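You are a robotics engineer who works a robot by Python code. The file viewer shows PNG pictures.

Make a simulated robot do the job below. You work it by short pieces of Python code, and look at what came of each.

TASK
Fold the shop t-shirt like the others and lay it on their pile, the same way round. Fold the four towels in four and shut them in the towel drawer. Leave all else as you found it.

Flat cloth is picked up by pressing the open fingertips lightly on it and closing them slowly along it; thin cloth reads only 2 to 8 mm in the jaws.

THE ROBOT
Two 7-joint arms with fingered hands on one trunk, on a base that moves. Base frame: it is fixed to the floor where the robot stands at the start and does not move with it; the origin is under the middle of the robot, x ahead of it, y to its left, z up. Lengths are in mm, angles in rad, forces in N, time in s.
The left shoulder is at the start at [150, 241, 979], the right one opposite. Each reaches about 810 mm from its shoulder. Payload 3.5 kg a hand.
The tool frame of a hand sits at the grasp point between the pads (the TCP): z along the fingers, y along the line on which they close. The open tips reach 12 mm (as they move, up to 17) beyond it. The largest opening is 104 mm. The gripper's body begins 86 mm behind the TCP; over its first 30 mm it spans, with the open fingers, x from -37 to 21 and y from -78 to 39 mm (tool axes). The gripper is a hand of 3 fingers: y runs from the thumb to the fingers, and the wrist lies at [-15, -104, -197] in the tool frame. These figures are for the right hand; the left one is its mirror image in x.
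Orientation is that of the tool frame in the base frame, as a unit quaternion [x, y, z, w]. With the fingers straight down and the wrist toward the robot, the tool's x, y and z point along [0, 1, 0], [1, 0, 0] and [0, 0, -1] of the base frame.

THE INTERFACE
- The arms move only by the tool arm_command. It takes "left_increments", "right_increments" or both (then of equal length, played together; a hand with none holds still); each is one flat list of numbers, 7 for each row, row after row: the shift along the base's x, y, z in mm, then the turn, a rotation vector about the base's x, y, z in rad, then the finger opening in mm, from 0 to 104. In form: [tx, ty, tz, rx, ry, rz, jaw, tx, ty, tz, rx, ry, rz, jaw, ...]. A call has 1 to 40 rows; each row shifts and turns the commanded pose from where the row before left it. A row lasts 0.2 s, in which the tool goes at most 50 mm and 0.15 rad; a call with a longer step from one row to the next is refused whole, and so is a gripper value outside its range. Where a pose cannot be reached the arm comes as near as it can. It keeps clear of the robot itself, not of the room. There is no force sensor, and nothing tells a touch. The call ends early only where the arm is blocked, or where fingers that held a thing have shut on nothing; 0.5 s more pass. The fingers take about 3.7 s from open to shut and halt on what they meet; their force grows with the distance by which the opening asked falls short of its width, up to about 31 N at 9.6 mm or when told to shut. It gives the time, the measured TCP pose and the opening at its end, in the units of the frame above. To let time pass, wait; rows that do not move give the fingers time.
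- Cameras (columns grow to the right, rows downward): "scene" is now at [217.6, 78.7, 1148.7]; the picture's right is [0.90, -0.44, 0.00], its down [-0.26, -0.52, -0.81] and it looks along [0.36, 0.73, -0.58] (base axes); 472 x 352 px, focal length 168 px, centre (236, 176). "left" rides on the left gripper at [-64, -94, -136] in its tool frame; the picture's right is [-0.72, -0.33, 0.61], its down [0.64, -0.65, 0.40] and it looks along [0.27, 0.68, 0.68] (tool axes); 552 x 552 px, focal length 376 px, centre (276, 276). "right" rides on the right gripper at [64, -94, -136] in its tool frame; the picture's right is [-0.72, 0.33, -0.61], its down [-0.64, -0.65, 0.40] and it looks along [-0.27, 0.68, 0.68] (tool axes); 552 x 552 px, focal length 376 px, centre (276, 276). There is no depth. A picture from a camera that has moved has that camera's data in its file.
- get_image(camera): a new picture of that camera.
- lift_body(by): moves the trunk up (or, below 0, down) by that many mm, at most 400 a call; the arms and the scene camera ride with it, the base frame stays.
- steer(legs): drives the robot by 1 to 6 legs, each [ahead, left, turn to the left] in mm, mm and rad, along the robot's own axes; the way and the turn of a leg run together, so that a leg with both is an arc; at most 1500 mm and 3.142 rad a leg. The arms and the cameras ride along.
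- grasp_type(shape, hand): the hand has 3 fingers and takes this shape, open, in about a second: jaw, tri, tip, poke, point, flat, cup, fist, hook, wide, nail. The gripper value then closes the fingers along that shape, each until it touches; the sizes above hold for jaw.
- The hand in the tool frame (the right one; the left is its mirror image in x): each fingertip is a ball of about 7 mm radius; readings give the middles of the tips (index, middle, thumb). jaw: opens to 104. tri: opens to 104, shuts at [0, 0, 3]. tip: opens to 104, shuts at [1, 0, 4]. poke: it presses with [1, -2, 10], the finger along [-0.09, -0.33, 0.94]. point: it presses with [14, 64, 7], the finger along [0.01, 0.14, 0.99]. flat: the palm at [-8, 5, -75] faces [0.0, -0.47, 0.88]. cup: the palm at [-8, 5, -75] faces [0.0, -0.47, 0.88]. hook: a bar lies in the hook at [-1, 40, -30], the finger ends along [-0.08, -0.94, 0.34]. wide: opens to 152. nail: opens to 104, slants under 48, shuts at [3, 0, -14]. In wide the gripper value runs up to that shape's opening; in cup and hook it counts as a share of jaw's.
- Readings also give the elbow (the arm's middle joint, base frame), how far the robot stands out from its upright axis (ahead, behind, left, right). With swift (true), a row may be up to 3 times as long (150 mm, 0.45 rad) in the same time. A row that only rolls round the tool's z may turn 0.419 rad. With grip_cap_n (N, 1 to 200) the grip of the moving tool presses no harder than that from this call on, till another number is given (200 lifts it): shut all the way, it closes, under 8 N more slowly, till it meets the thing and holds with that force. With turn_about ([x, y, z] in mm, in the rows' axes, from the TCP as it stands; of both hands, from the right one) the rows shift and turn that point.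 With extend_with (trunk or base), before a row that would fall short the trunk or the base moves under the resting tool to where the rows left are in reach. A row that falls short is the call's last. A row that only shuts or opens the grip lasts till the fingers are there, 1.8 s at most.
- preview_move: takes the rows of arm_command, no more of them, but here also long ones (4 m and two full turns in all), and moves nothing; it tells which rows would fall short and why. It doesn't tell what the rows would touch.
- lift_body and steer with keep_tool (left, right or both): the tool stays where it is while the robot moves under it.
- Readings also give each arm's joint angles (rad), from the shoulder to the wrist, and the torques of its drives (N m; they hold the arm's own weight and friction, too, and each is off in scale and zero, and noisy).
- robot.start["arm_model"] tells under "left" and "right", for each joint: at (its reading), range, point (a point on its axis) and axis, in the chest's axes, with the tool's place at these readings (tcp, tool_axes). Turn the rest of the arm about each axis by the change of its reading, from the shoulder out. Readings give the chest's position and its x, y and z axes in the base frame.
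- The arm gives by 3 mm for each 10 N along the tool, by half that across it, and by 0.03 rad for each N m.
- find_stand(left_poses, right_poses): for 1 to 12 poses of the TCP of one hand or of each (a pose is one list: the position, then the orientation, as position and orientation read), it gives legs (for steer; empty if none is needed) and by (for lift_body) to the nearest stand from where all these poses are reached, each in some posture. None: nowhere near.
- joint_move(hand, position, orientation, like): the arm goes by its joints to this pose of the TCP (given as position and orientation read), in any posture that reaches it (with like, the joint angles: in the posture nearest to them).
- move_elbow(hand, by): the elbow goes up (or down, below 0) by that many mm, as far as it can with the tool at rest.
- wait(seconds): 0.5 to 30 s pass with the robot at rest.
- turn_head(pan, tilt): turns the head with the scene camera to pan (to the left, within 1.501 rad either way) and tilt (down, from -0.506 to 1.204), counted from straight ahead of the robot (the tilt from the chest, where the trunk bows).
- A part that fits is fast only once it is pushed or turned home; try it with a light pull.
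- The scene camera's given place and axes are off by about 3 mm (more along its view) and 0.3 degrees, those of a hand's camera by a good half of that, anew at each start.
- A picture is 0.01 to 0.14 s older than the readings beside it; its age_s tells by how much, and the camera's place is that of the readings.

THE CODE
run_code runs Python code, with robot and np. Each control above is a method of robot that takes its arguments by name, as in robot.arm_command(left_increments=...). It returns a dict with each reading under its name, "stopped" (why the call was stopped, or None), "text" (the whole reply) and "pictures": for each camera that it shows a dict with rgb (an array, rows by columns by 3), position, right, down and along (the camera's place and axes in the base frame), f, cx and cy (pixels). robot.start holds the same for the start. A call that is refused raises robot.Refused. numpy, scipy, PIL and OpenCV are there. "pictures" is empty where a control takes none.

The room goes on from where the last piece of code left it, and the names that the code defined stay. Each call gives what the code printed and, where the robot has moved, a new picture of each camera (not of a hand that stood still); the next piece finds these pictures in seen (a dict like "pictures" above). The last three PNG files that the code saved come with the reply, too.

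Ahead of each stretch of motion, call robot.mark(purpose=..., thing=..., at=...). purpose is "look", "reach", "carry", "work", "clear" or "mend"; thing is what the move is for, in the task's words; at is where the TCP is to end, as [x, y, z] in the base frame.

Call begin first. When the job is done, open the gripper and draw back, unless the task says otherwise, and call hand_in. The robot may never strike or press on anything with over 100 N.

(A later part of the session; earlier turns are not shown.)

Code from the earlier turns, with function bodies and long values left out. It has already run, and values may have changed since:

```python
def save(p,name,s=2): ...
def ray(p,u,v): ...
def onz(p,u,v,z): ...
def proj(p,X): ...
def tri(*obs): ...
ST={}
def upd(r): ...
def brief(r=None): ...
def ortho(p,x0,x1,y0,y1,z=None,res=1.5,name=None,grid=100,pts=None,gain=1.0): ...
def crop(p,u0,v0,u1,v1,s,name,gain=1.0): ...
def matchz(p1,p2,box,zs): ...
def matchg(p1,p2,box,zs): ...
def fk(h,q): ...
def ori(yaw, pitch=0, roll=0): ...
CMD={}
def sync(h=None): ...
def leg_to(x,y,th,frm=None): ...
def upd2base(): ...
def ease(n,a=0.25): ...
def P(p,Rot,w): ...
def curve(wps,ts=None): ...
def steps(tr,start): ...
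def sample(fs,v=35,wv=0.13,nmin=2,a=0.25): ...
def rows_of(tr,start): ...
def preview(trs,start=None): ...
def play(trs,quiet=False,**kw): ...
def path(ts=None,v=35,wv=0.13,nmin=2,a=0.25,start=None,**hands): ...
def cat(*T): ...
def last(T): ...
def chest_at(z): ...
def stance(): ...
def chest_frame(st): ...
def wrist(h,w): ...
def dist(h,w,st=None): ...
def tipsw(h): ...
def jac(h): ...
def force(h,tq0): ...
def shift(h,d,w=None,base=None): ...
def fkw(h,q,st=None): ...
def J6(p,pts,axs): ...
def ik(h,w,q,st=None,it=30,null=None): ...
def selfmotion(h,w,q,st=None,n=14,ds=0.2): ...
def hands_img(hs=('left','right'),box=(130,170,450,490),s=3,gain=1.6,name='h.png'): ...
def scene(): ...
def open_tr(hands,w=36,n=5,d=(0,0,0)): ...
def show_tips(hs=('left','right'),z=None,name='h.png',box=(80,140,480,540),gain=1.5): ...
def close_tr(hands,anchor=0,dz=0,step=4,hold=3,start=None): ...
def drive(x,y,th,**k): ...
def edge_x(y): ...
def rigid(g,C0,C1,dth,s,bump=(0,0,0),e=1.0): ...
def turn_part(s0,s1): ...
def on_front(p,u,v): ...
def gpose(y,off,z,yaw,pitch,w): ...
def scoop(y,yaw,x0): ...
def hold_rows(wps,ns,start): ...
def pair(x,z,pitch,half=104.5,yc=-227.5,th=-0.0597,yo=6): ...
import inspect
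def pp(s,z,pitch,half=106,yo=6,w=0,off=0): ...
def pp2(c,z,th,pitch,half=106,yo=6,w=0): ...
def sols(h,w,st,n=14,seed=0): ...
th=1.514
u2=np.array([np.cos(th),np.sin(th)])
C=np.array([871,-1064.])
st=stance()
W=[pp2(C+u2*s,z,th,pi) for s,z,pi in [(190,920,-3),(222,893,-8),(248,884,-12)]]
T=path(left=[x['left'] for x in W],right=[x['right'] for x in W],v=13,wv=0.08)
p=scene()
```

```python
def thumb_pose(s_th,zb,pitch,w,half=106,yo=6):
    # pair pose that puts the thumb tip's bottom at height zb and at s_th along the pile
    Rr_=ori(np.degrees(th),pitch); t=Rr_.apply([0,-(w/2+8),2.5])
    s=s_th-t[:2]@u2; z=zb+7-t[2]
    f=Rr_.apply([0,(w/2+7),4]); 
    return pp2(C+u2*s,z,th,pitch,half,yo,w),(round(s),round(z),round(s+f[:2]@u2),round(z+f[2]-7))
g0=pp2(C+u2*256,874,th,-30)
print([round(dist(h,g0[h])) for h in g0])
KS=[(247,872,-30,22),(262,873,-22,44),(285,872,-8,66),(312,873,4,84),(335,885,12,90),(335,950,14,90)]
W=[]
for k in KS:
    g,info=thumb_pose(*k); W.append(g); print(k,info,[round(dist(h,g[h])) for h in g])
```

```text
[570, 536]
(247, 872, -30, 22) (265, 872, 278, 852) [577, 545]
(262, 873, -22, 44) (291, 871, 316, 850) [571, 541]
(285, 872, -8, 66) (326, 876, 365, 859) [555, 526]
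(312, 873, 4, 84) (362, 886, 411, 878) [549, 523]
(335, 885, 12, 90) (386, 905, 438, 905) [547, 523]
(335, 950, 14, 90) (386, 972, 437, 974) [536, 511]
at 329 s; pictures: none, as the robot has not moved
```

```python
g0=pp2(C+u2*256,874,th,-27)
T=path(left=[g0['left']],right=[g0['right']],v=10,wv=0.07)
g1=pp2(C+u2*264,873,th,-26,w=26)
T2=path(left=[g1['left']],right=[g1['right']],nmin=5,start=last(T))
T=cat(T,T2)
print([round(x['w']) for x in T['left']])
assert preview(T)
play(T)
p=scene(); pJ=p
crop(p,225,130,365,260,6,'s0.png',1.8)
```

```text
[0, 0, 0, 0, 0, 3, 10, 16, 23, 26]
preview(10 rows,k=1): every row is in reach
left p [ 780.4 -794.7  872.9] err [ 0.2 -0.3 -0.1] rot 0.004 w 28.5 tips [[-5.5, 19.8, 3.2], [11.2, 19.2, 2.3], [-0.1, -20.7, 1.6]] 
   q [1.595, -0.164, -1.518, 0.724, 1.26, -1.403, 0.956] tq [14.86, -0.99, 3.39, 0.91, -0.17, 0.0, 0.12] el [530.0, -951.0, 1116.0]
right p [ 991.7 -806.9  872.8] err [-0.1 -0.5 -0.2] rot 0.004 w 25.3 tips [[6.9, 20.5, 4.1], [-10.8, 19.9, 4.6], [0.2, -20.8, 2.8]] 
   q [1.349, 0.503, -0.981, 1.061, 1.051, -1.539, 0.159] tq [13.38, 1.84, 3.6, 3.11, 0.04, 0.17, 0.06] el [1040.0, -1089.0, 1066.0]
at 332 s; pictures: scene, right, left, s0.png
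```

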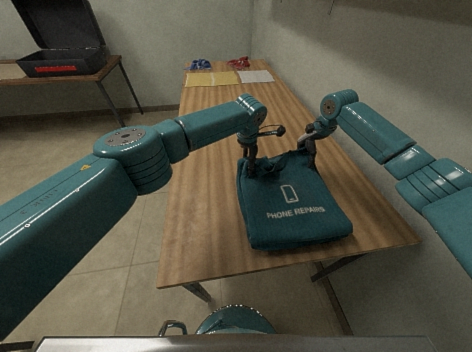

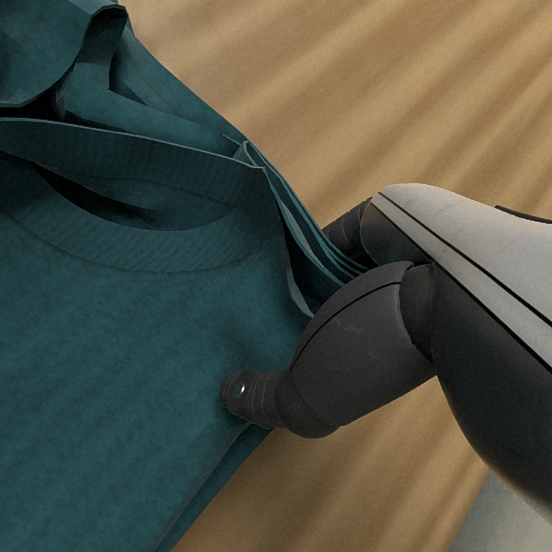

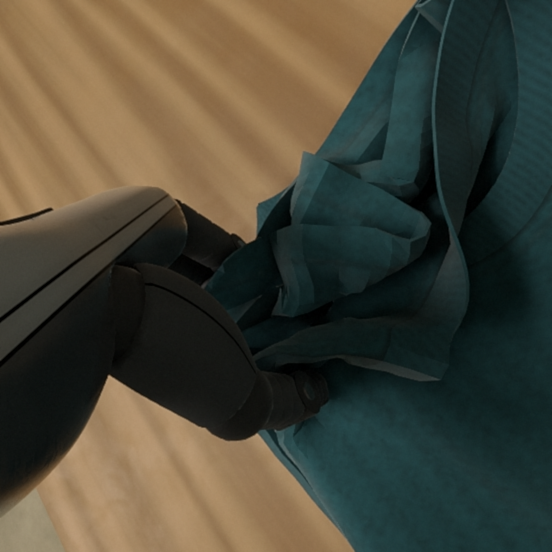

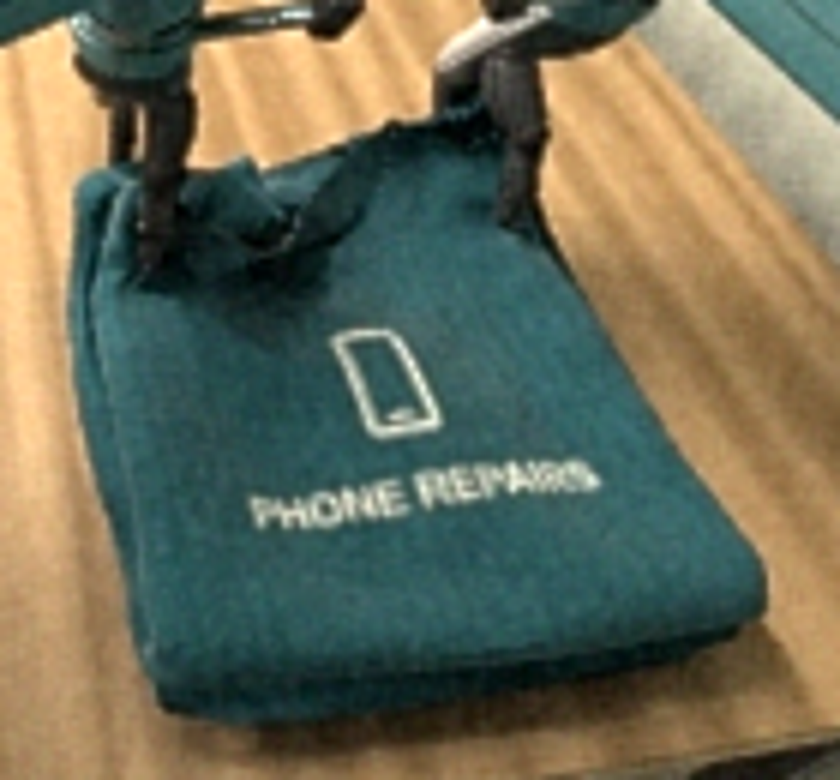

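```python
robot.mark(purpose="clear", thing="folded t-shirt on its pile", at=[893,-680,970])
KS=[(262,874,-20,46),(285,874,-8,66),(312,875,4,84),(338,886,12,92),(345,960,14,92)]
W=[]
nl=np.array([-np.sin(th),np.cos(th),0])
for k,sh in zip(KS,(5,12,16,16,10)):
    g,info=thumb_pose(*k); g['left']['p']=g['left']['p']-nl*sh; g['right']['p']=g['right']['p']-nl*sh*0.5; W.append(g)
T=path(left=[x['left'] for x in W],right=[x['right'] for x in W],v=15,wv=0.08)
assert preview(T)
play(T)
p=scene(); pK=p
crop(p,225,130,365,260,6,'s0.png',1.8)
ortho(p,650,1100,-1150,-650,z=860,res=0.6,name='o.png',grid=50,gain=1.8)
```

```text
preview(27 rows,k=1): every row is in reach
left p [ 797.9 -662.2  982.6] err [0.2 0.2 0.1] rot 0.003 w 91.7 tips [[-6.2, 53.3, 4.3], [11.4, 53.4, 4.4], [0.3, -53.6, 3.4]] 
   q [1.71, -0.096, -1.538, 0.873, 0.719, -1.154, 1.192] tq [16.06, -0.85, 3.98, -0.5, -0.57, 0.25, 0.14] el [512.0, -939.0, 1148.0]
right p [1005.  -674.3  982.5] err [ 0.7 -0.2  0. ] rot 0.005 w 92.1 tips [[5.0, 52.5, 3.9], [-11.1, 52.8, 3.5], [-0.3, -54.5, 3.4]] 
   q [1.377, 0.534, -0.845, 1.121, 0.918, -0.995, 0.147] tq [14.13, 1.43, 4.1, 3.7, -0.03, 0.67, 0.02] el [1050.0, -1093.0, 1078.0]
at 338 s; pictures: scene, right, left, s0.png, o.png
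```

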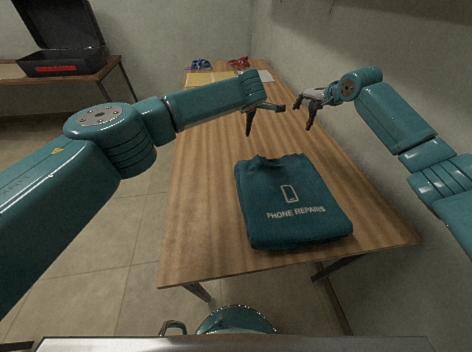

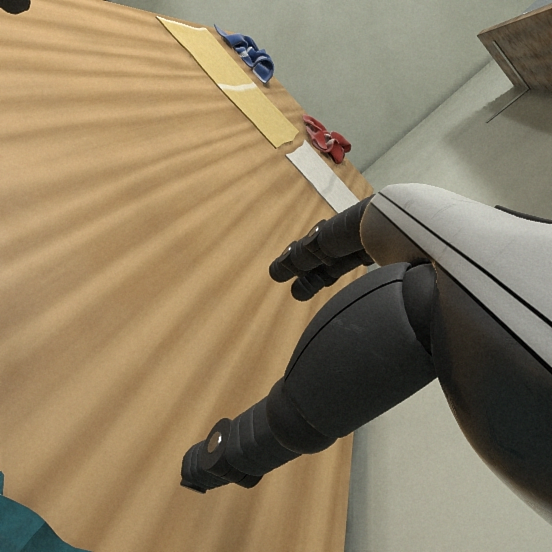

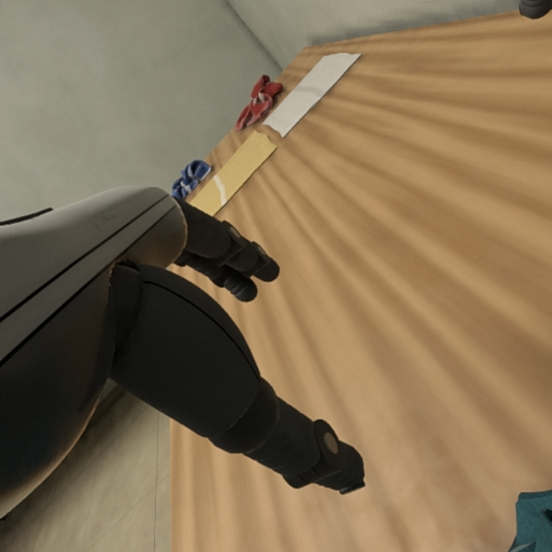

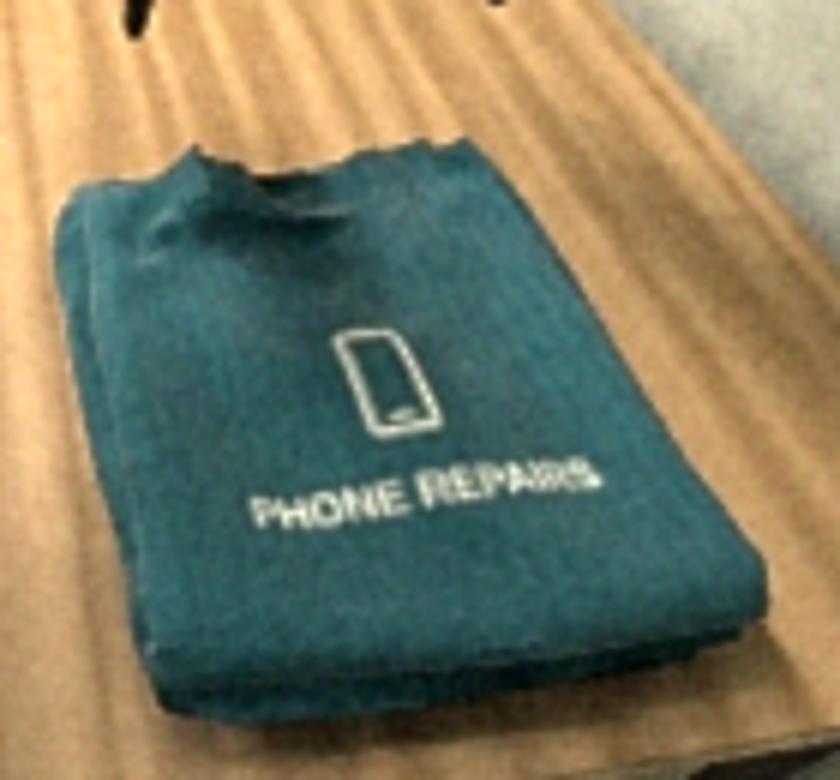

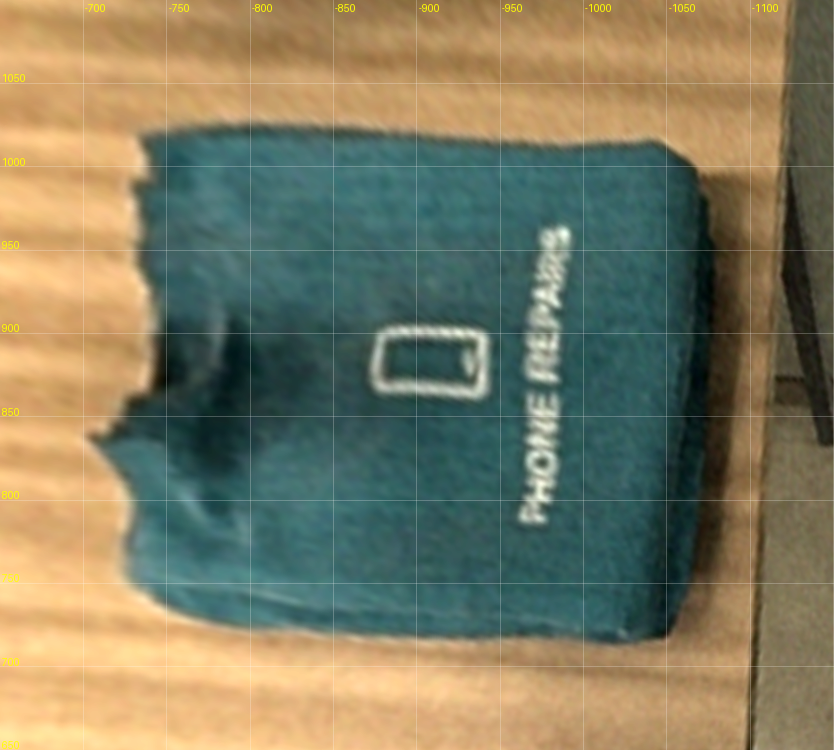

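```python
L=seen['left']; Rr=seen['right']
print(tri((pK,257.5,154.5),(L,518,493)))
crop(L,450,450,552,552,7,'l.png',2.0)
crop(Rr,0,450,102,552,7,'r.png',2.0)
print('icon',tri((pK,225+410/6,130+415/6),(pK,225+410/6,130+415/6)) if False else '')
```

```text
(array([ 826.5, -723.6,  879.9]), [array([-0.8, -0.4]), array([8.6, 0.6])])
icon
at 338 s; pictures: l.png, r.png
```

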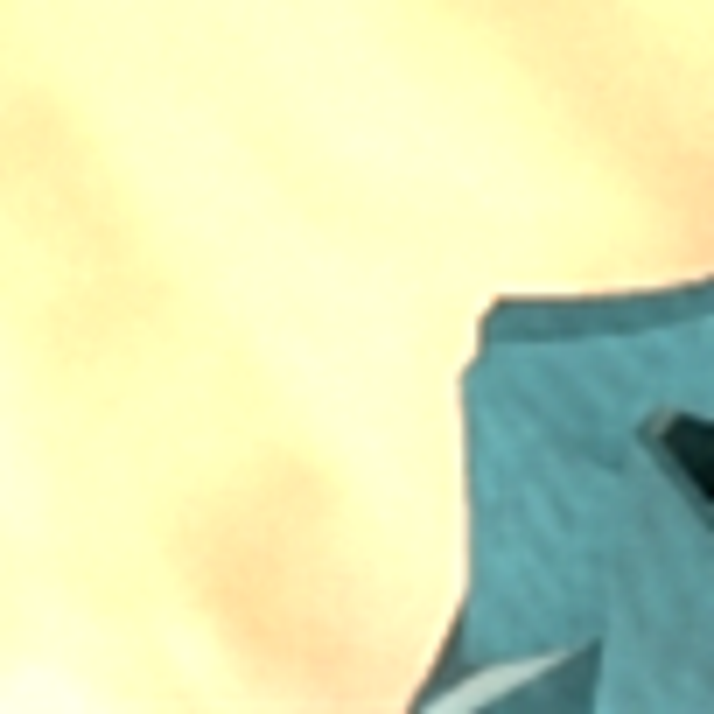

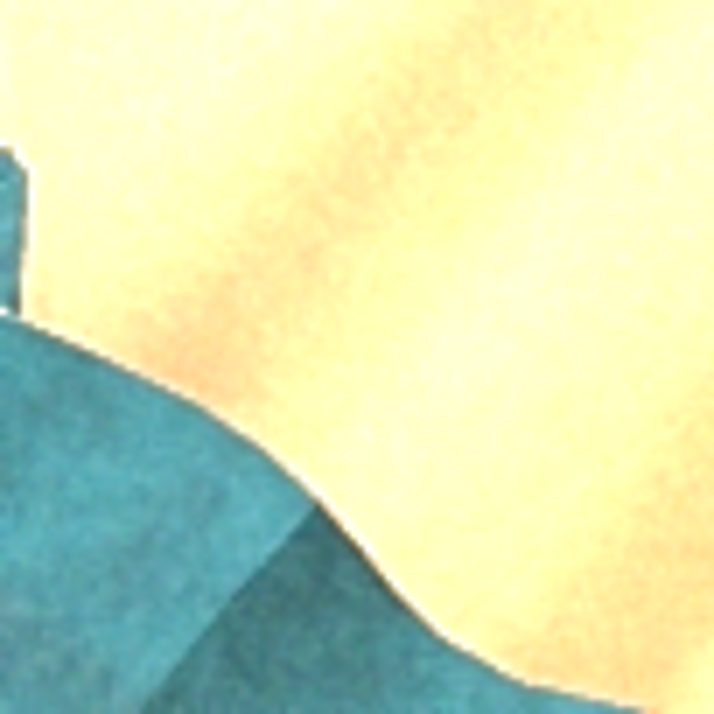

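```python
robot.mark(purpose="work", thing="pat the t-shirt's collar flat", at=[822,-762,868])
gl=P([820,-760,935],ori(np.degrees(th)-6,0),30)
gr=P([1010,-860,1020],ori(np.degrees(th)-4,8),60)
T=path(left=[gl],right=[gr],v=25,nmin=9)
assert preview(T)
play(T)
show_tips(('left',),z=865,name='h.png',box=(150,150,552,552),gain=1.8)
p=scene()
```

```text
preview(10 rows,k=1): every row is in reach
left p [ 820.8 -760.7  935.4] err [ 0.8 -0.7  0.4] rot 0.002 w 30.5 tips [[-6.3, 22.5, 4.3], [10.7, 22.4, 4.2], [-0.5, -22.2, 2.9]] 
   q [1.655, -0.133, -1.513, 1.03, 0.853, -1.367, 1.267] tq [14.91, -1.21, 4.24, 0.2, -0.51, 0.12, 0.14] el [522.0, -945.0, 1132.0]
right p [1010.5 -859.7 1020.1] err [0.5 0.3 0.1] rot 0.006 w 59.3 tips [[6.0, 36.1, 3.9], [-11.1, 36.5, 4.1], [0.0, -36.6, 3.7]] 
   q [1.203, 1.018, -0.737, 2.011, 0.942, -1.407, 0.689] tq [9.76, 3.65, 5.09, 0.91, -0.29, 0.36, -0.01] el [1139.0, -1212.0, 1084.0]
at 340 s; pictures: scene, right, left, h.png
```

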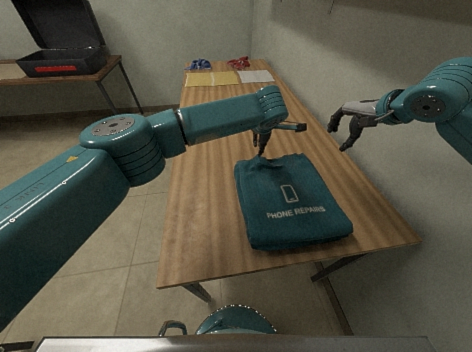

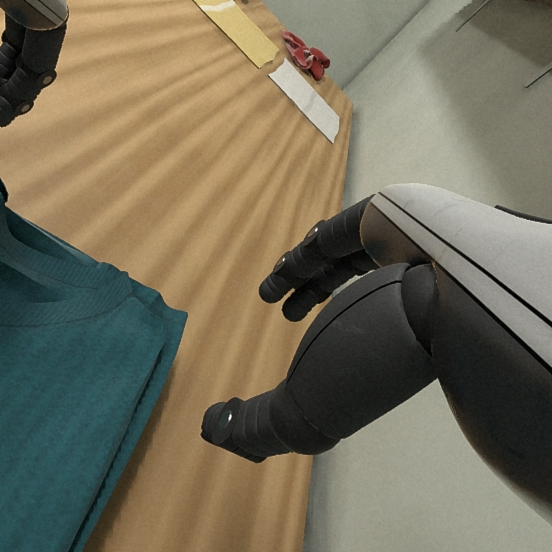

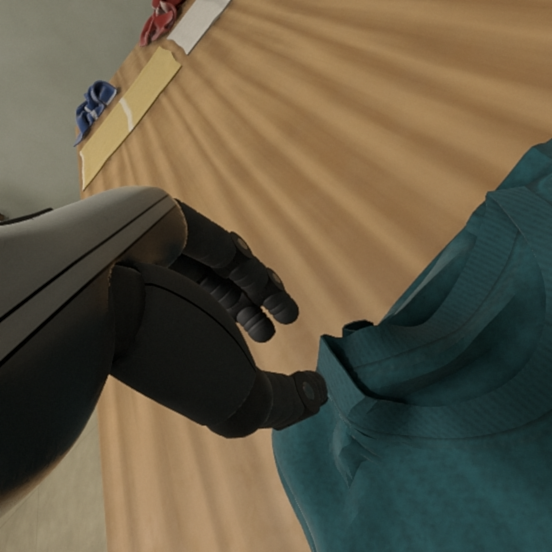

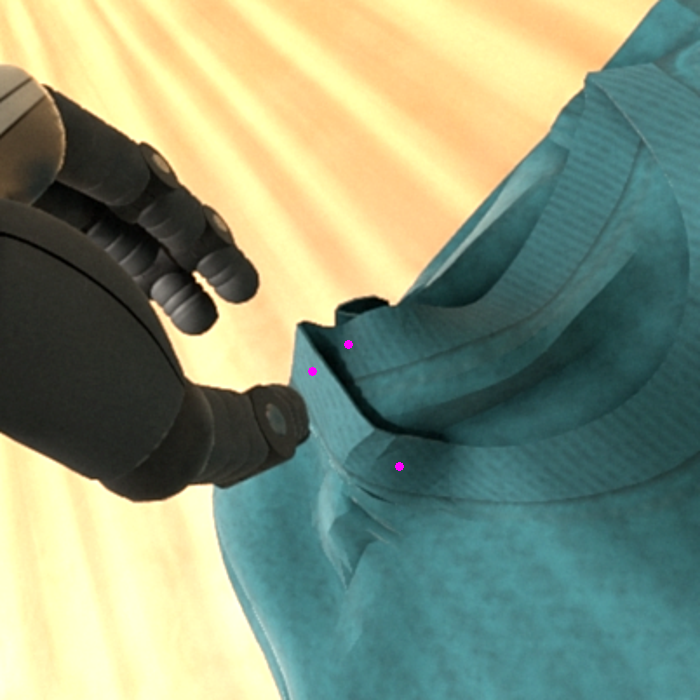

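```python
L=seen['left']; Rr=seen['right']
print(tri((pK,257.5,154.5),(L,322,335)))
print(tri((pK,225+143/6,130+258/6),(L,349,487)))
print('right collar',tri((L,487,192),(Rr,128,274)))
print('left kink',onz(L,364,397,895),onz(L,364,397,880))
```

```text
(array([ 826.5, -732. ,  885.2]), [array([-0., -0.]), array([0.1, 0. ])])
(array([ 778. , -795.2,  859.7]), [array([0.2, 0.2]), array([-1.5, -0.5])])
right collar (array([ 956. , -729.3,  858.1]), [array([0.6, 1.3]), array([ 0.8, -0.5])])
left kink [ 825.557 -782.189  895.   ] [ 821.823 -775.253  880.   ]
at 340 s; pictures: none, as the robot has not moved
```

```python
Rl=ori(np.degrees(th)-6,0)
T=path(left=[P([826,-756,885],Rl,26),P([827,-754,865],Rl,26)],v=14)
T=cat(T,path(left=[P([827,-754,865],Rl,26)],nmin=2,start=last(T)))
assert preview(T)
play(T)
robot.mark(purpose="clear", thing="folded t-shirt on its pile", at=[620,-800,1030])
T=path(left=[P([822,-758,930],Rl,30),P([600,-800,1030],ori(78,8),52)],right=[CMD['right'],P([890,-850,1030],ori(78,8),52)],v=35)
assert preview(T)
play(T)
p=scene(); pL=p
crop(p,225,130,365,260,6,'s0.png',1.8)
crop(pK,0,0,200,160,5,'s1.png',1.5)
for uv in [(133,140),(146,108)]: print(onz(pK,*uv,0))
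```

```text
preview(13 rows,k=1): every row is in reach
left p [ 827.5 -754.6  865.7] err [ 0.5 -0.6  0.7] rot 0.002 w 26.3 tips [[-5.8, 21.0, 3.9], [11.4, 20.2, 3.9], [-0.5, -21.2, 3.0]] 
   q [1.527, -0.195, -1.56, 0.874, 0.764, -1.234, 1.262] tq [14.63, -1.74, 3.78, 0.74, -0.46, 0.14, 0.12] el [537.9, -959.0, 1095.0]
preview(23 rows,k=1): every row is in reach
left p [ 600.6 -800.8 1030.6] err [ 0.6 -0.8  0.6] rot 0.004 w 50.3 tips [[-6.5, 32.7, 4.4], [10.6, 32.1, 4.2], [0.1, -33.9, 2.8]] 
   q [1.778, 0.681, -1.419, 2.091, 0.915, -1.566, 1.372] tq [12.65, -0.25, 5.71, -0.82, -0.58, 0.03, 0.09] el [282.0, -937.0, 1170.0]
right p [ 890.3 -850.1 1030.1] err [ 0.3 -0.1  0.1] rot 0.008 w 53.4 tips [[5.6, 34.3, 3.9], [-11.1, 33.3, 3.7], [0.2, -34.9, 3.8]] 
   q [1.333, 0.668, -0.883, 2.093, 0.721, -1.747, 1.016] tq [10.71, 1.71, 4.67, 1.46, -0.54, 0.38, 0.02] el [1079.0, -1122.0, 1074.0]
[-266.705  807.513    0.   ]
[-218.24  1653.499    0.   ]
at 348 s; pictures: scene, right, left, s0.png, s1.png
```

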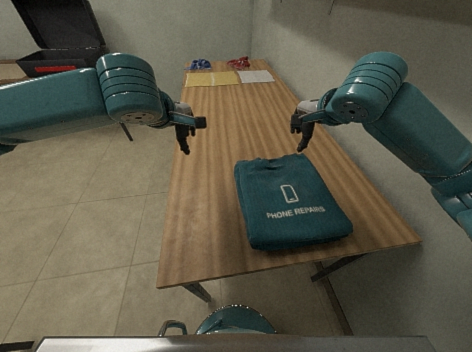

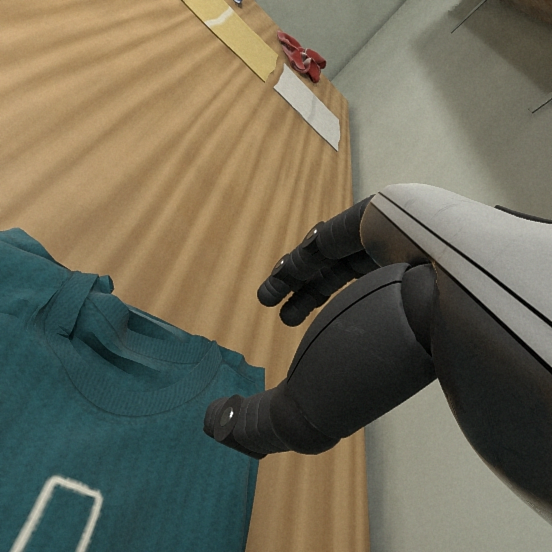

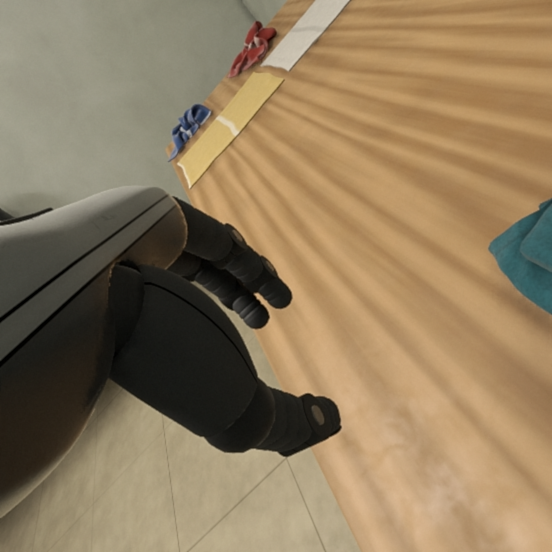

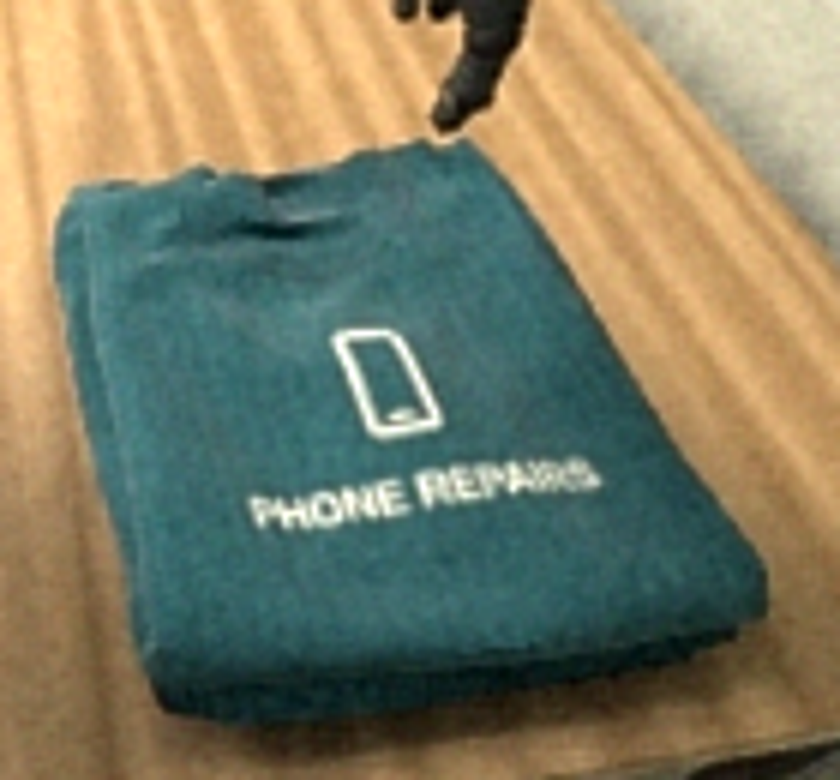

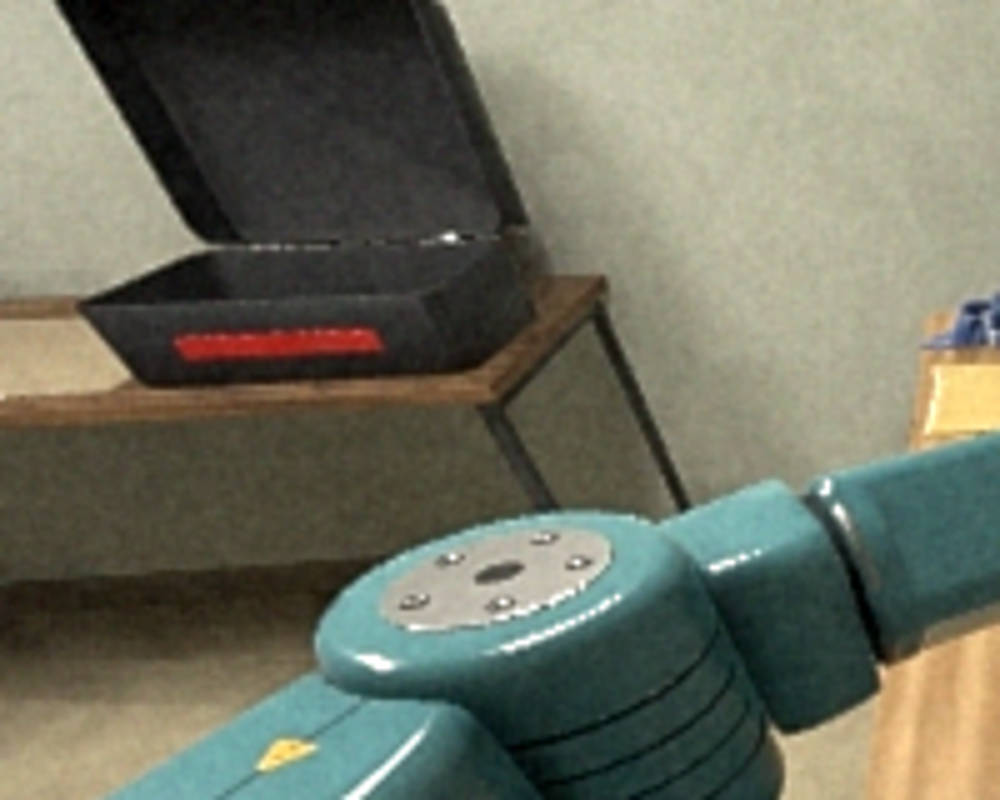

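```python
robot.mark(purpose="reach", thing="the towels", at=[750,300,1030])
a=[190,-1340,1.25]; b=[130,-560,0.55]; c=[200,300,-0.0597]
legs=[leg_to(*a),leg_to(*b,frm=a),leg_to(*c,frm=b)]
print(legs)
r=robot.steer(legs=[list(map(float,l)) for l in legs])
upd(r); sync(); print(r['stopped'],stance()); brief()
p=scene(); pM=p
save(p,'s0.png',2)
ortho(p,450,1350,50,850,z=802,res=1.0,name='o.png',grid=100,gain=1.2)
```

```text
[[-105.8864964241979, 407.6121138305946, -0.1100000000000001], [585.5809883552722, 542.8713231543563, -0.7], [280.96227542302677, 830.0953404096904, -0.6097]]
None [ 215.724  291.356   -0.074 1159.6  ]
left [ 755.4  377.  1030.2] [0.73  0.68  0.045 0.05 ] w 50.3 q [1.777, 0.681, -1.419, 2.089, 0.915, -1.564, 1.37] el [577.0, 674.0, 1170.0]
right [ 745.2   82.9 1030. ] [0.731 0.679 0.051 0.052] w 53.3 q [1.333, 0.668, -0.883, 2.093, 0.721, -1.747, 1.014] el [502.0, -141.0, 1074.0]
base [219.5, 289.4, -0.072] chest [ 275.7  286.9 1159.6] t 358.8
at 359 s; pictures: scene, right, left, s0.png, o.png
```

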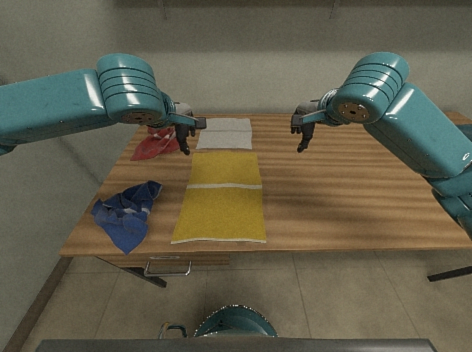

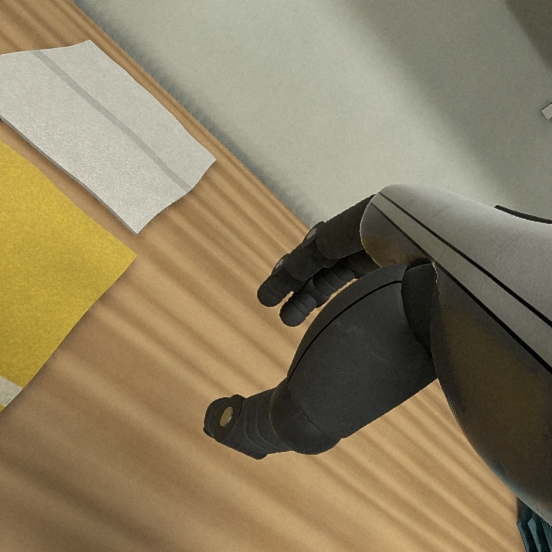

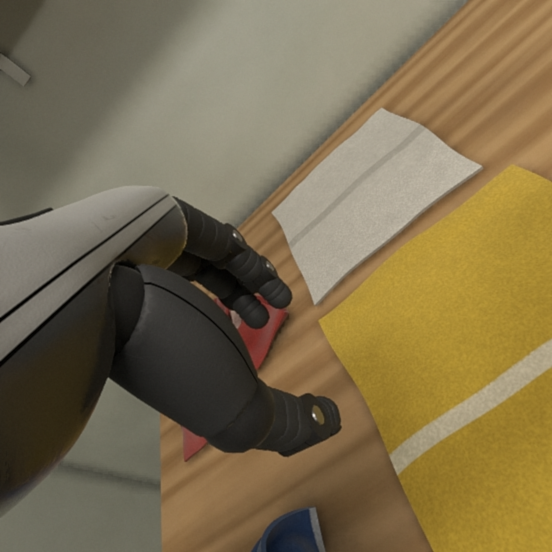

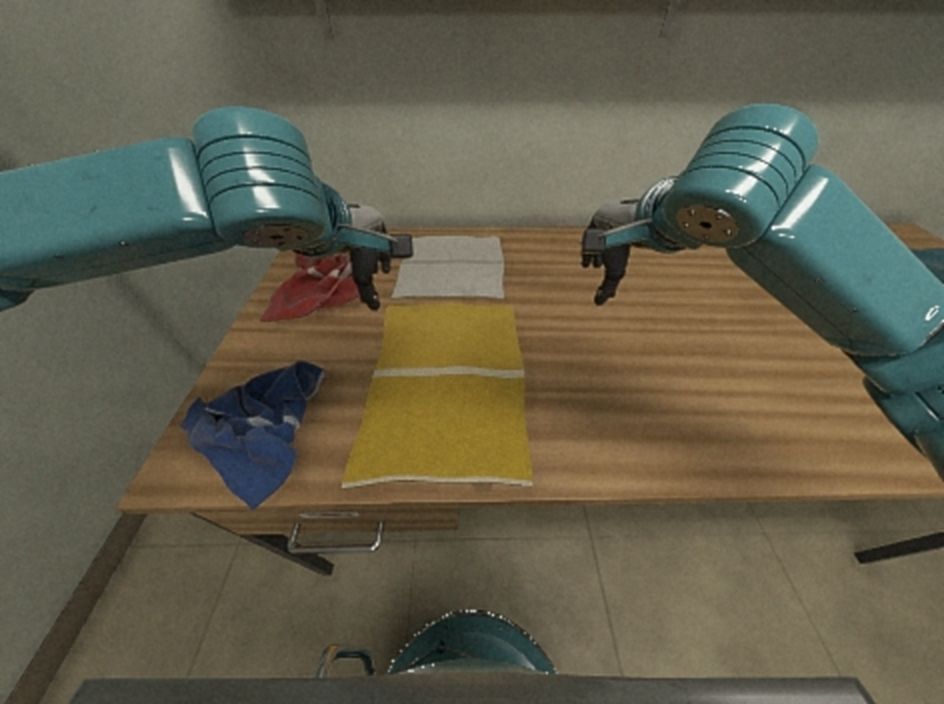

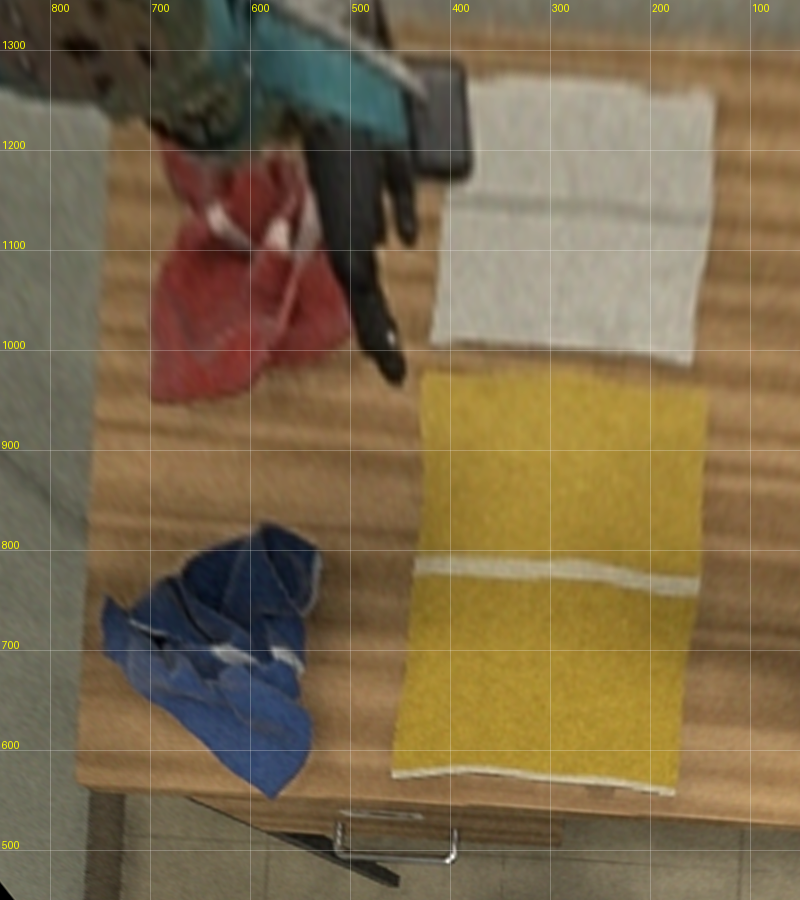

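```python
L=seen['left']; Rr=seen['right']
for uv in [(70,262),(40,310),(18,345)]: print('wall base',onz(pM,*uv,0))
crop(pM,60,170,280,300,5,'s0.png',1.4)
ortho(L,700,1350,50,600,z=802,res=0.8,name='l.png',grid=50,gain=1.2)
ortho(Rr,700,1350,50,600,z=802,res=0.8,name='r.png',grid=50,gain=1.2)
```

```text
wall base [ 800.435 1437.377    0.   ]
wall base [ 533.047 1465.768    0.   ]
wall base [ 382.927 1482.399    0.   ]
at 359 s; pictures: s0.png, l.png, r.png
```

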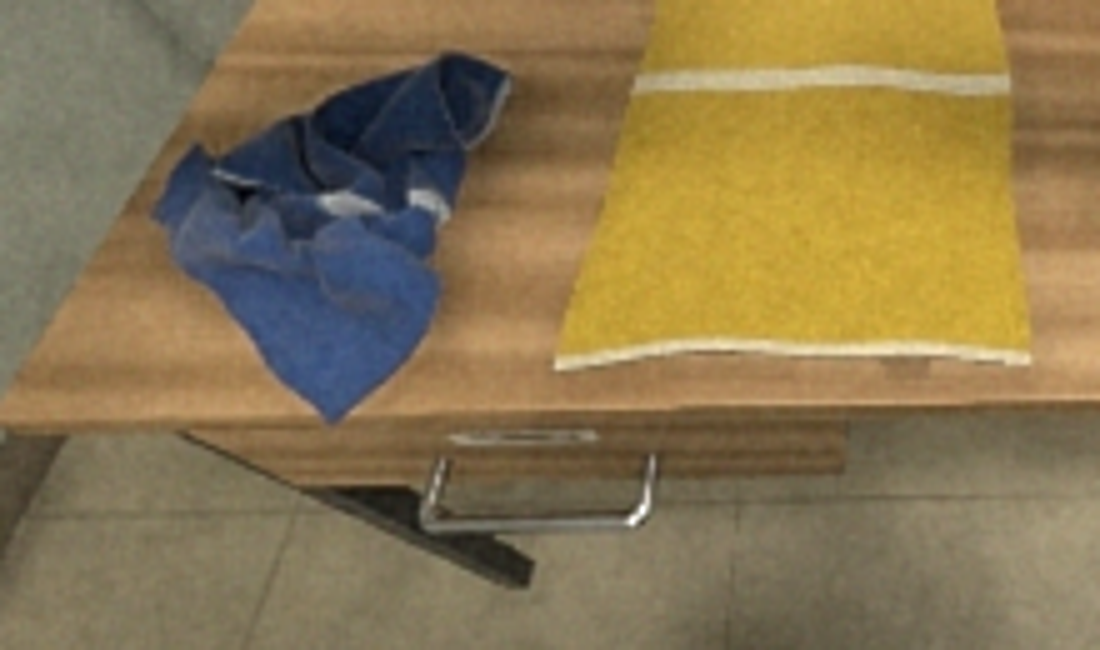

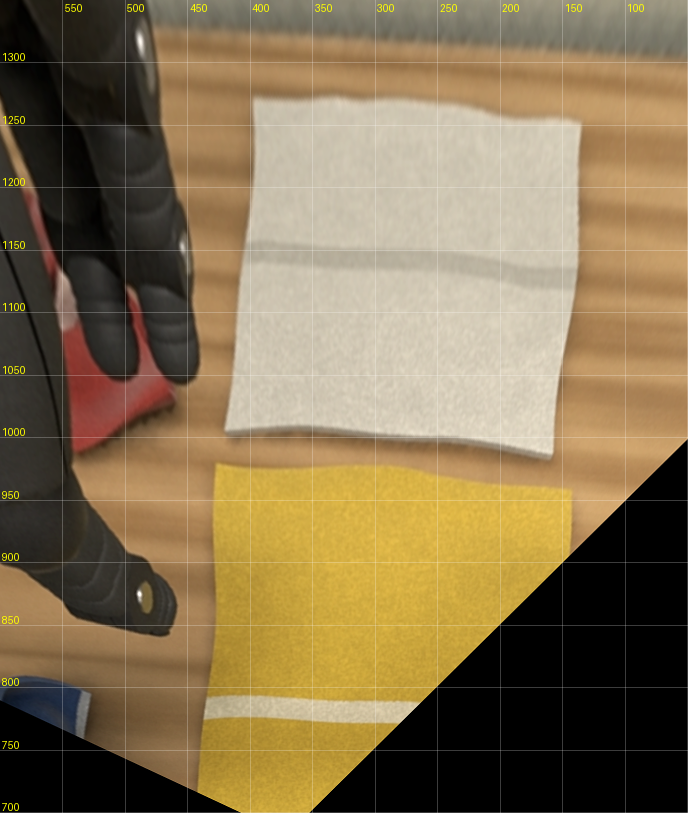

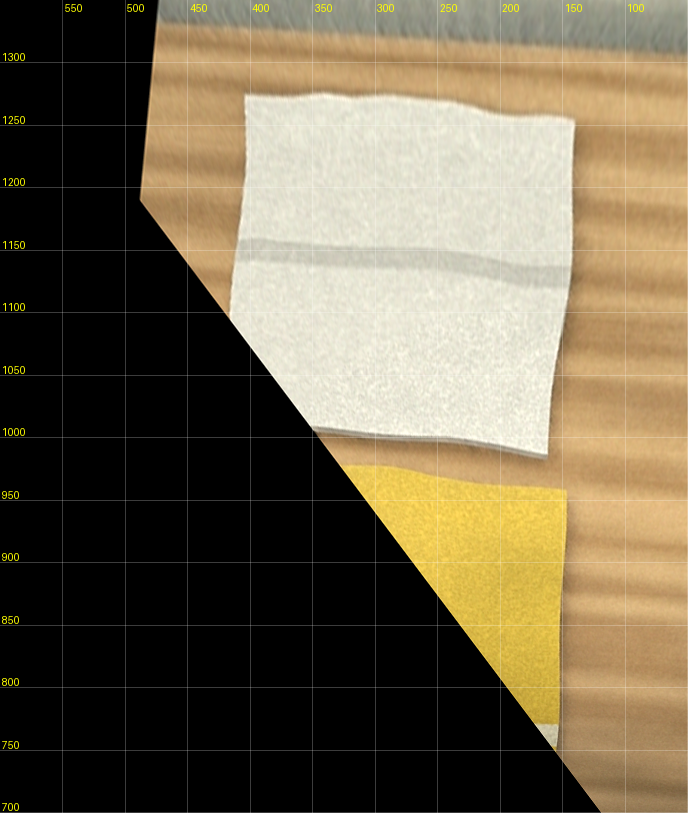

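```python
def best(h,g,st,n=9):
    S=[x for x in sols(h,g,st,n=n) if x[1]>0]
    if not S: return None
    return [(int(x[0][2]),float(round(x[1],2))) for x in S]
def pp3(c,z,hd,pitch,half,yo=0,w=0):
    return pp2(c,z,np.radians(hd),pitch,half,yo,w)
cY=(766,300.5); hdY=85.2
for st in ([296,-20,0.8,1160],[296,0,0.6,1160],[296,-60,0.9,1160],[300,60,0.6,1160]):
    print(st)
    for z in (813,990):
        g=pp3(cY,z,hdY,0,168)
        for h in g: print('  ',z,h,round(dist(h,g[h],st)),best(h,g[h],st))
```

```text
[296, -20, 0.8, 1160]
   813 left 422 [(1178, 0.29), (1079, 0.18), (890, 0.08)]
   813 right 540 [(1137, 0.37), (1106, 0.74), (1074, 0.94), (1041, 0.94), (1010, 0.88), (985, 0.73), (974, 0.55), (980, 0.36), (1003, 0.21)]
   990 left 397 [(1356, 0.26), (1263, 0.27)]
   990 right 521 [(1235, 0.37), (1197, 0.74), (1159, 0.95), (1121, 0.79), (1084, 0.61), (1055, 0.43), (1041, 0.28), (1052, 0.21), (1083, 0.16)]
[296, 0, 0.6, 1160]
   813 left 380 [(1174, 0.19), (1076, 0.08)]
   813 right 574 [(1109, 0.21), (1092, 0.52), (1073, 0.52), (1056, 0.52), (1041, 0.52), (1032, 0.44), (1030, 0.34), (1035, 0.24), (1046, 0.16)]
   990 left 352 [(1359, 0.37), (1262, 0.18)]
   990 right 555 [(1222, 0.32), (1193, 0.73), (1162, 0.74), (1132, 0.7), (1106, 0.61), (1089, 0.48), (1084, 0.33), (1093, 0.18), (1114, 0.06)]
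[296, -60, 0.9, 1160]
   813 left 447 [(1174, 0.27), (1084, 0.28), (1000, 0.07), (932, 0.0), (901, 0.08)]
   813 right 542 [(1136, 0.37), (1107, 0.74), (1076, 0.92), (1045, 0.92), (1015, 0.92), (990, 0.79), (977, 0.61), (982, 0.43), (1002, 0.29)]
   990 left 423 [(1340, 0.25), (1254, 0.32)]
   990 right 523 [(1231, 0.37), (1195, 0.74), (1159, 0.96), (1123, 0.8), (1088, 0.63), (1058, 0.46), (1044, 0.31), (1053, 0.24), (1083, 0.24)]
[300, 60, 0.6, 1160]
   813 left 386 [(1181, 0.07), (1065, 0.0), (884, 0.02)]
   813 right 538 [(1138, 0.37), (1105, 0.74), (1069, 0.91), (1034, 0.87), (1003, 0.76), (979, 0.61), (971, 0.42), (982, 0.23), (1007, 0.09)]
   990 left 358 [(1384, 0.22), (1281, 0.22)]
   990 right 518 [(1241, 0.37), (1200, 0.74), (1159, 0.94), (1117, 0.76), (1079, 0.57), (1049, 0.37), (1039, 0.22), (1053, 0.16), (1086, 0.03)]
at 359 s; pictures: none, as the robot has not moved
```

```python
robot.mark(purpose="reach", thing="yellow towel, both ends of its long midline", at=[766,300,813])
drive(272,-20,0.8)
g=pp3(cY,850,hdY,0,168,w=50)
T=path(left=[g['left']],right=[g['right']],v=35)
assert preview(T)
play(T)
tq0={h:np.array(ST[h]['tq']) for h in ('left','right')} if 'tq' in ST['left'] else None
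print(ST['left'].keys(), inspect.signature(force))
p=scene(); pN=p
ortho(p,450,1100,50,600,z=803,res=0.8,name='o.png',grid=50,gain=1.2,pts=[g['left']['p'],g['right']['p']])
```

```text
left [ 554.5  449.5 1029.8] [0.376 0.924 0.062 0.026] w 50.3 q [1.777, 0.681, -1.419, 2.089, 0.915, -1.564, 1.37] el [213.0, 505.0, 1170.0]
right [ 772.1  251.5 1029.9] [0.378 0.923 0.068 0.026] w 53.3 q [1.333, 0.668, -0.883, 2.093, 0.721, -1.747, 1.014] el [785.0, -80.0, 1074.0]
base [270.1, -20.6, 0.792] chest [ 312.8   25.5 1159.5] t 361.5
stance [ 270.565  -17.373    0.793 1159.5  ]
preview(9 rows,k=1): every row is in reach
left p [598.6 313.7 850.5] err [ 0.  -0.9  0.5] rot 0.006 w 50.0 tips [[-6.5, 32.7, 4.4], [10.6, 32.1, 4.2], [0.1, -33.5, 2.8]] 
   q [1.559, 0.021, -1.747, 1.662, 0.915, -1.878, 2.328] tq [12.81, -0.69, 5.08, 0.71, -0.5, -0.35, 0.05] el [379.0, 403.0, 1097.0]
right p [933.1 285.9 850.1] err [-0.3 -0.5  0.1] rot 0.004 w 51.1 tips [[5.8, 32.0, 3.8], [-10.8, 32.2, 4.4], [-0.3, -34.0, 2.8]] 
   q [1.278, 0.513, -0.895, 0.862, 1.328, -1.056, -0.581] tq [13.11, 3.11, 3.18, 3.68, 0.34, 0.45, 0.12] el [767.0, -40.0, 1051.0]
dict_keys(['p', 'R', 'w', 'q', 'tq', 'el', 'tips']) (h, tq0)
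at 364 s; pictures: scene, right, left, o.png
```

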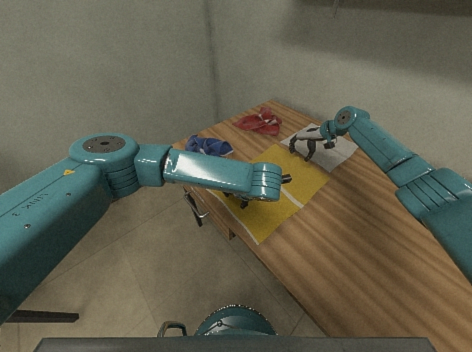

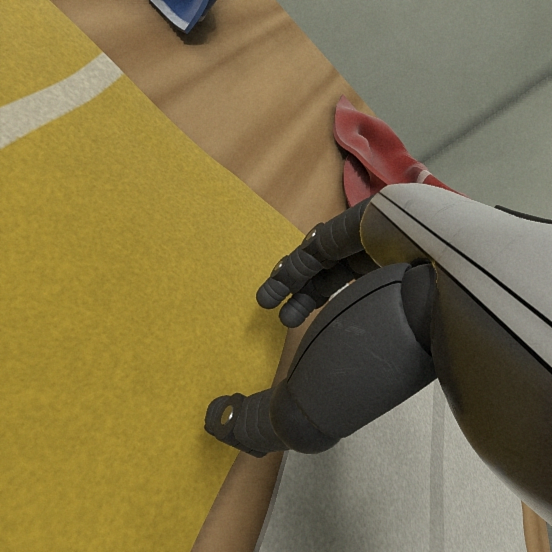

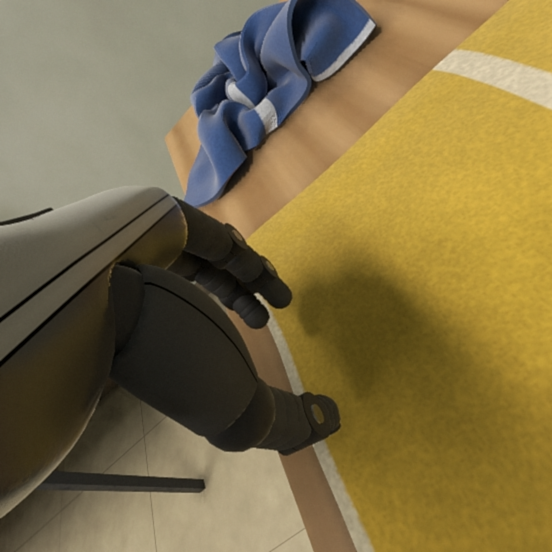

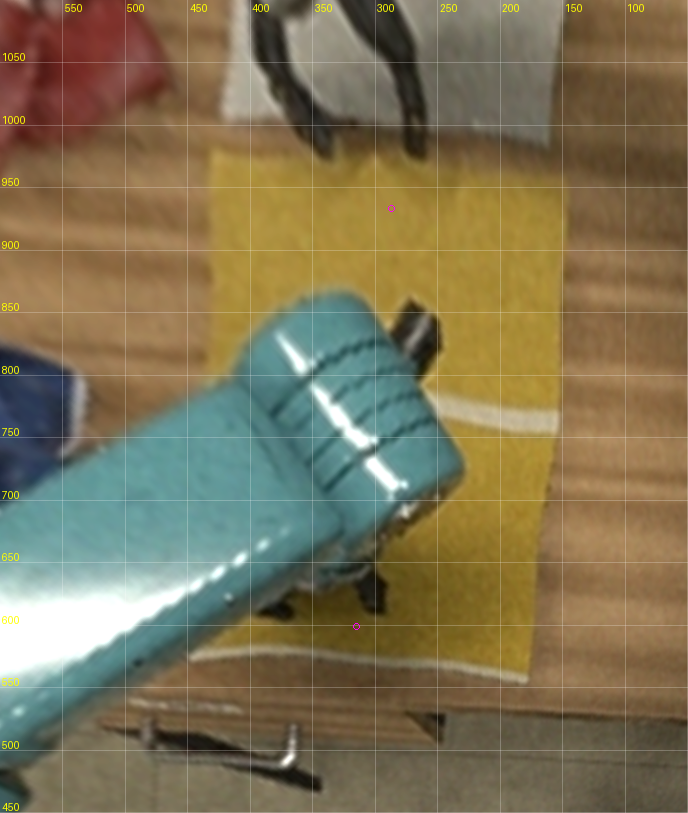

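```python
RY=ori(hdY,0)
gl=P([603,313,812],RY,50); gr=P([940,288,812],RY,50)
T=path(left=[P([603,313,824],RY,50)],right=[P([940,288,824],RY,50)],v=14)
play(T,quiet=True)
tq0={h:np.array(ST[h]['tq']) for h in ('left','right')}
T=path(left=[gl],right=[gr],v=5)
play(T,quiet=True,grip_cap_n=15)
for h in ('left','right'): print(h,ST[h]['p'],force(h,tq0[h]))
```

```text
left [602.9 312.5 814.7] [-0.5  0.1  5.7]
right [940.4 288.  815.2] [-0.3 -0.6  4. ]
at 366 s; pictures: scene, right, left
```

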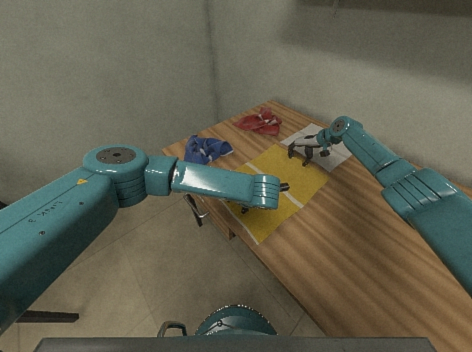

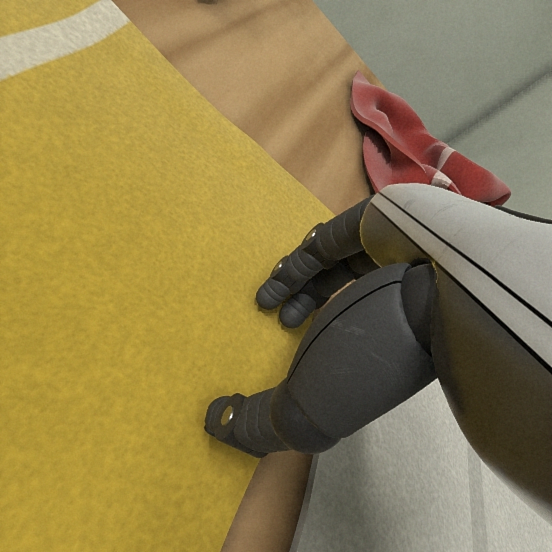

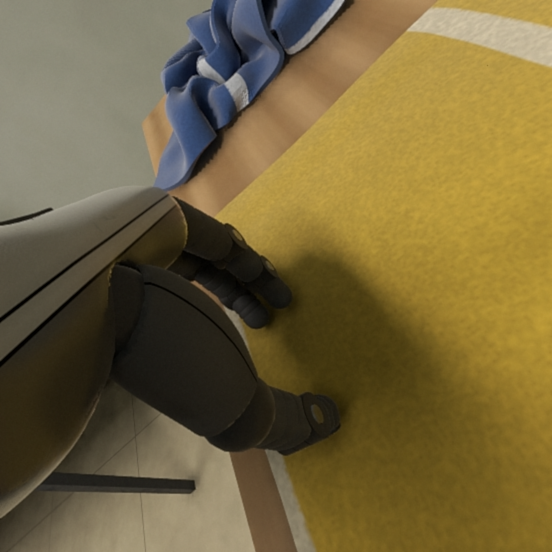

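```python
robot.mark(purpose="work", thing="fold the yellow towel in half", at=[770,300,990])
T=close_tr(('left','right'),anchor=0,dz=1)
print(len(T['left']),[round(x['w']) for x in T['left']])
play(T,grip_cap_n=15)
p=scene()
crop(p,200,110,380,260,5,'s0.png',1.2)
```

```text
15 [46, 42, 39, 35, 31, 27, 23, 20, 16, 12, 6, 0, 0, 0, 0]
left p [602.8 312.6 814.2] err [-0.2 -0.4  1.2] rot 0.007 w 10.3 tips [[-4.8, 9.0, 3.1], [11.6, 9.8, 0.8], [-1.3, -5.0, 1.0]] 
   q [1.492, -0.003, -1.792, 1.587, 0.848, -1.819, 2.327] tq [11.77, -0.99, 4.01, 0.49, -0.27, -0.5, 0.12] el [380.0, 394.0, 1076.0]
right p [940.3 287.3 814.1] err [ 0.3 -0.7  1.1] rot 0.002 w 11.2 tips [[5.7, 10.8, 3.1], [-11.3, 9.7, 2.2], [1.2, -7.6, 0.9]] 
   q [1.262, 0.44, -0.873, 0.688, 1.349, -0.995, -0.717] tq [12.93, 2.24, 2.37, 2.84, 0.18, 0.22, 0.05] el [757.0, -21.0, 1043.0]
at 370 s; pictures: scene, right, left, s0.png
```

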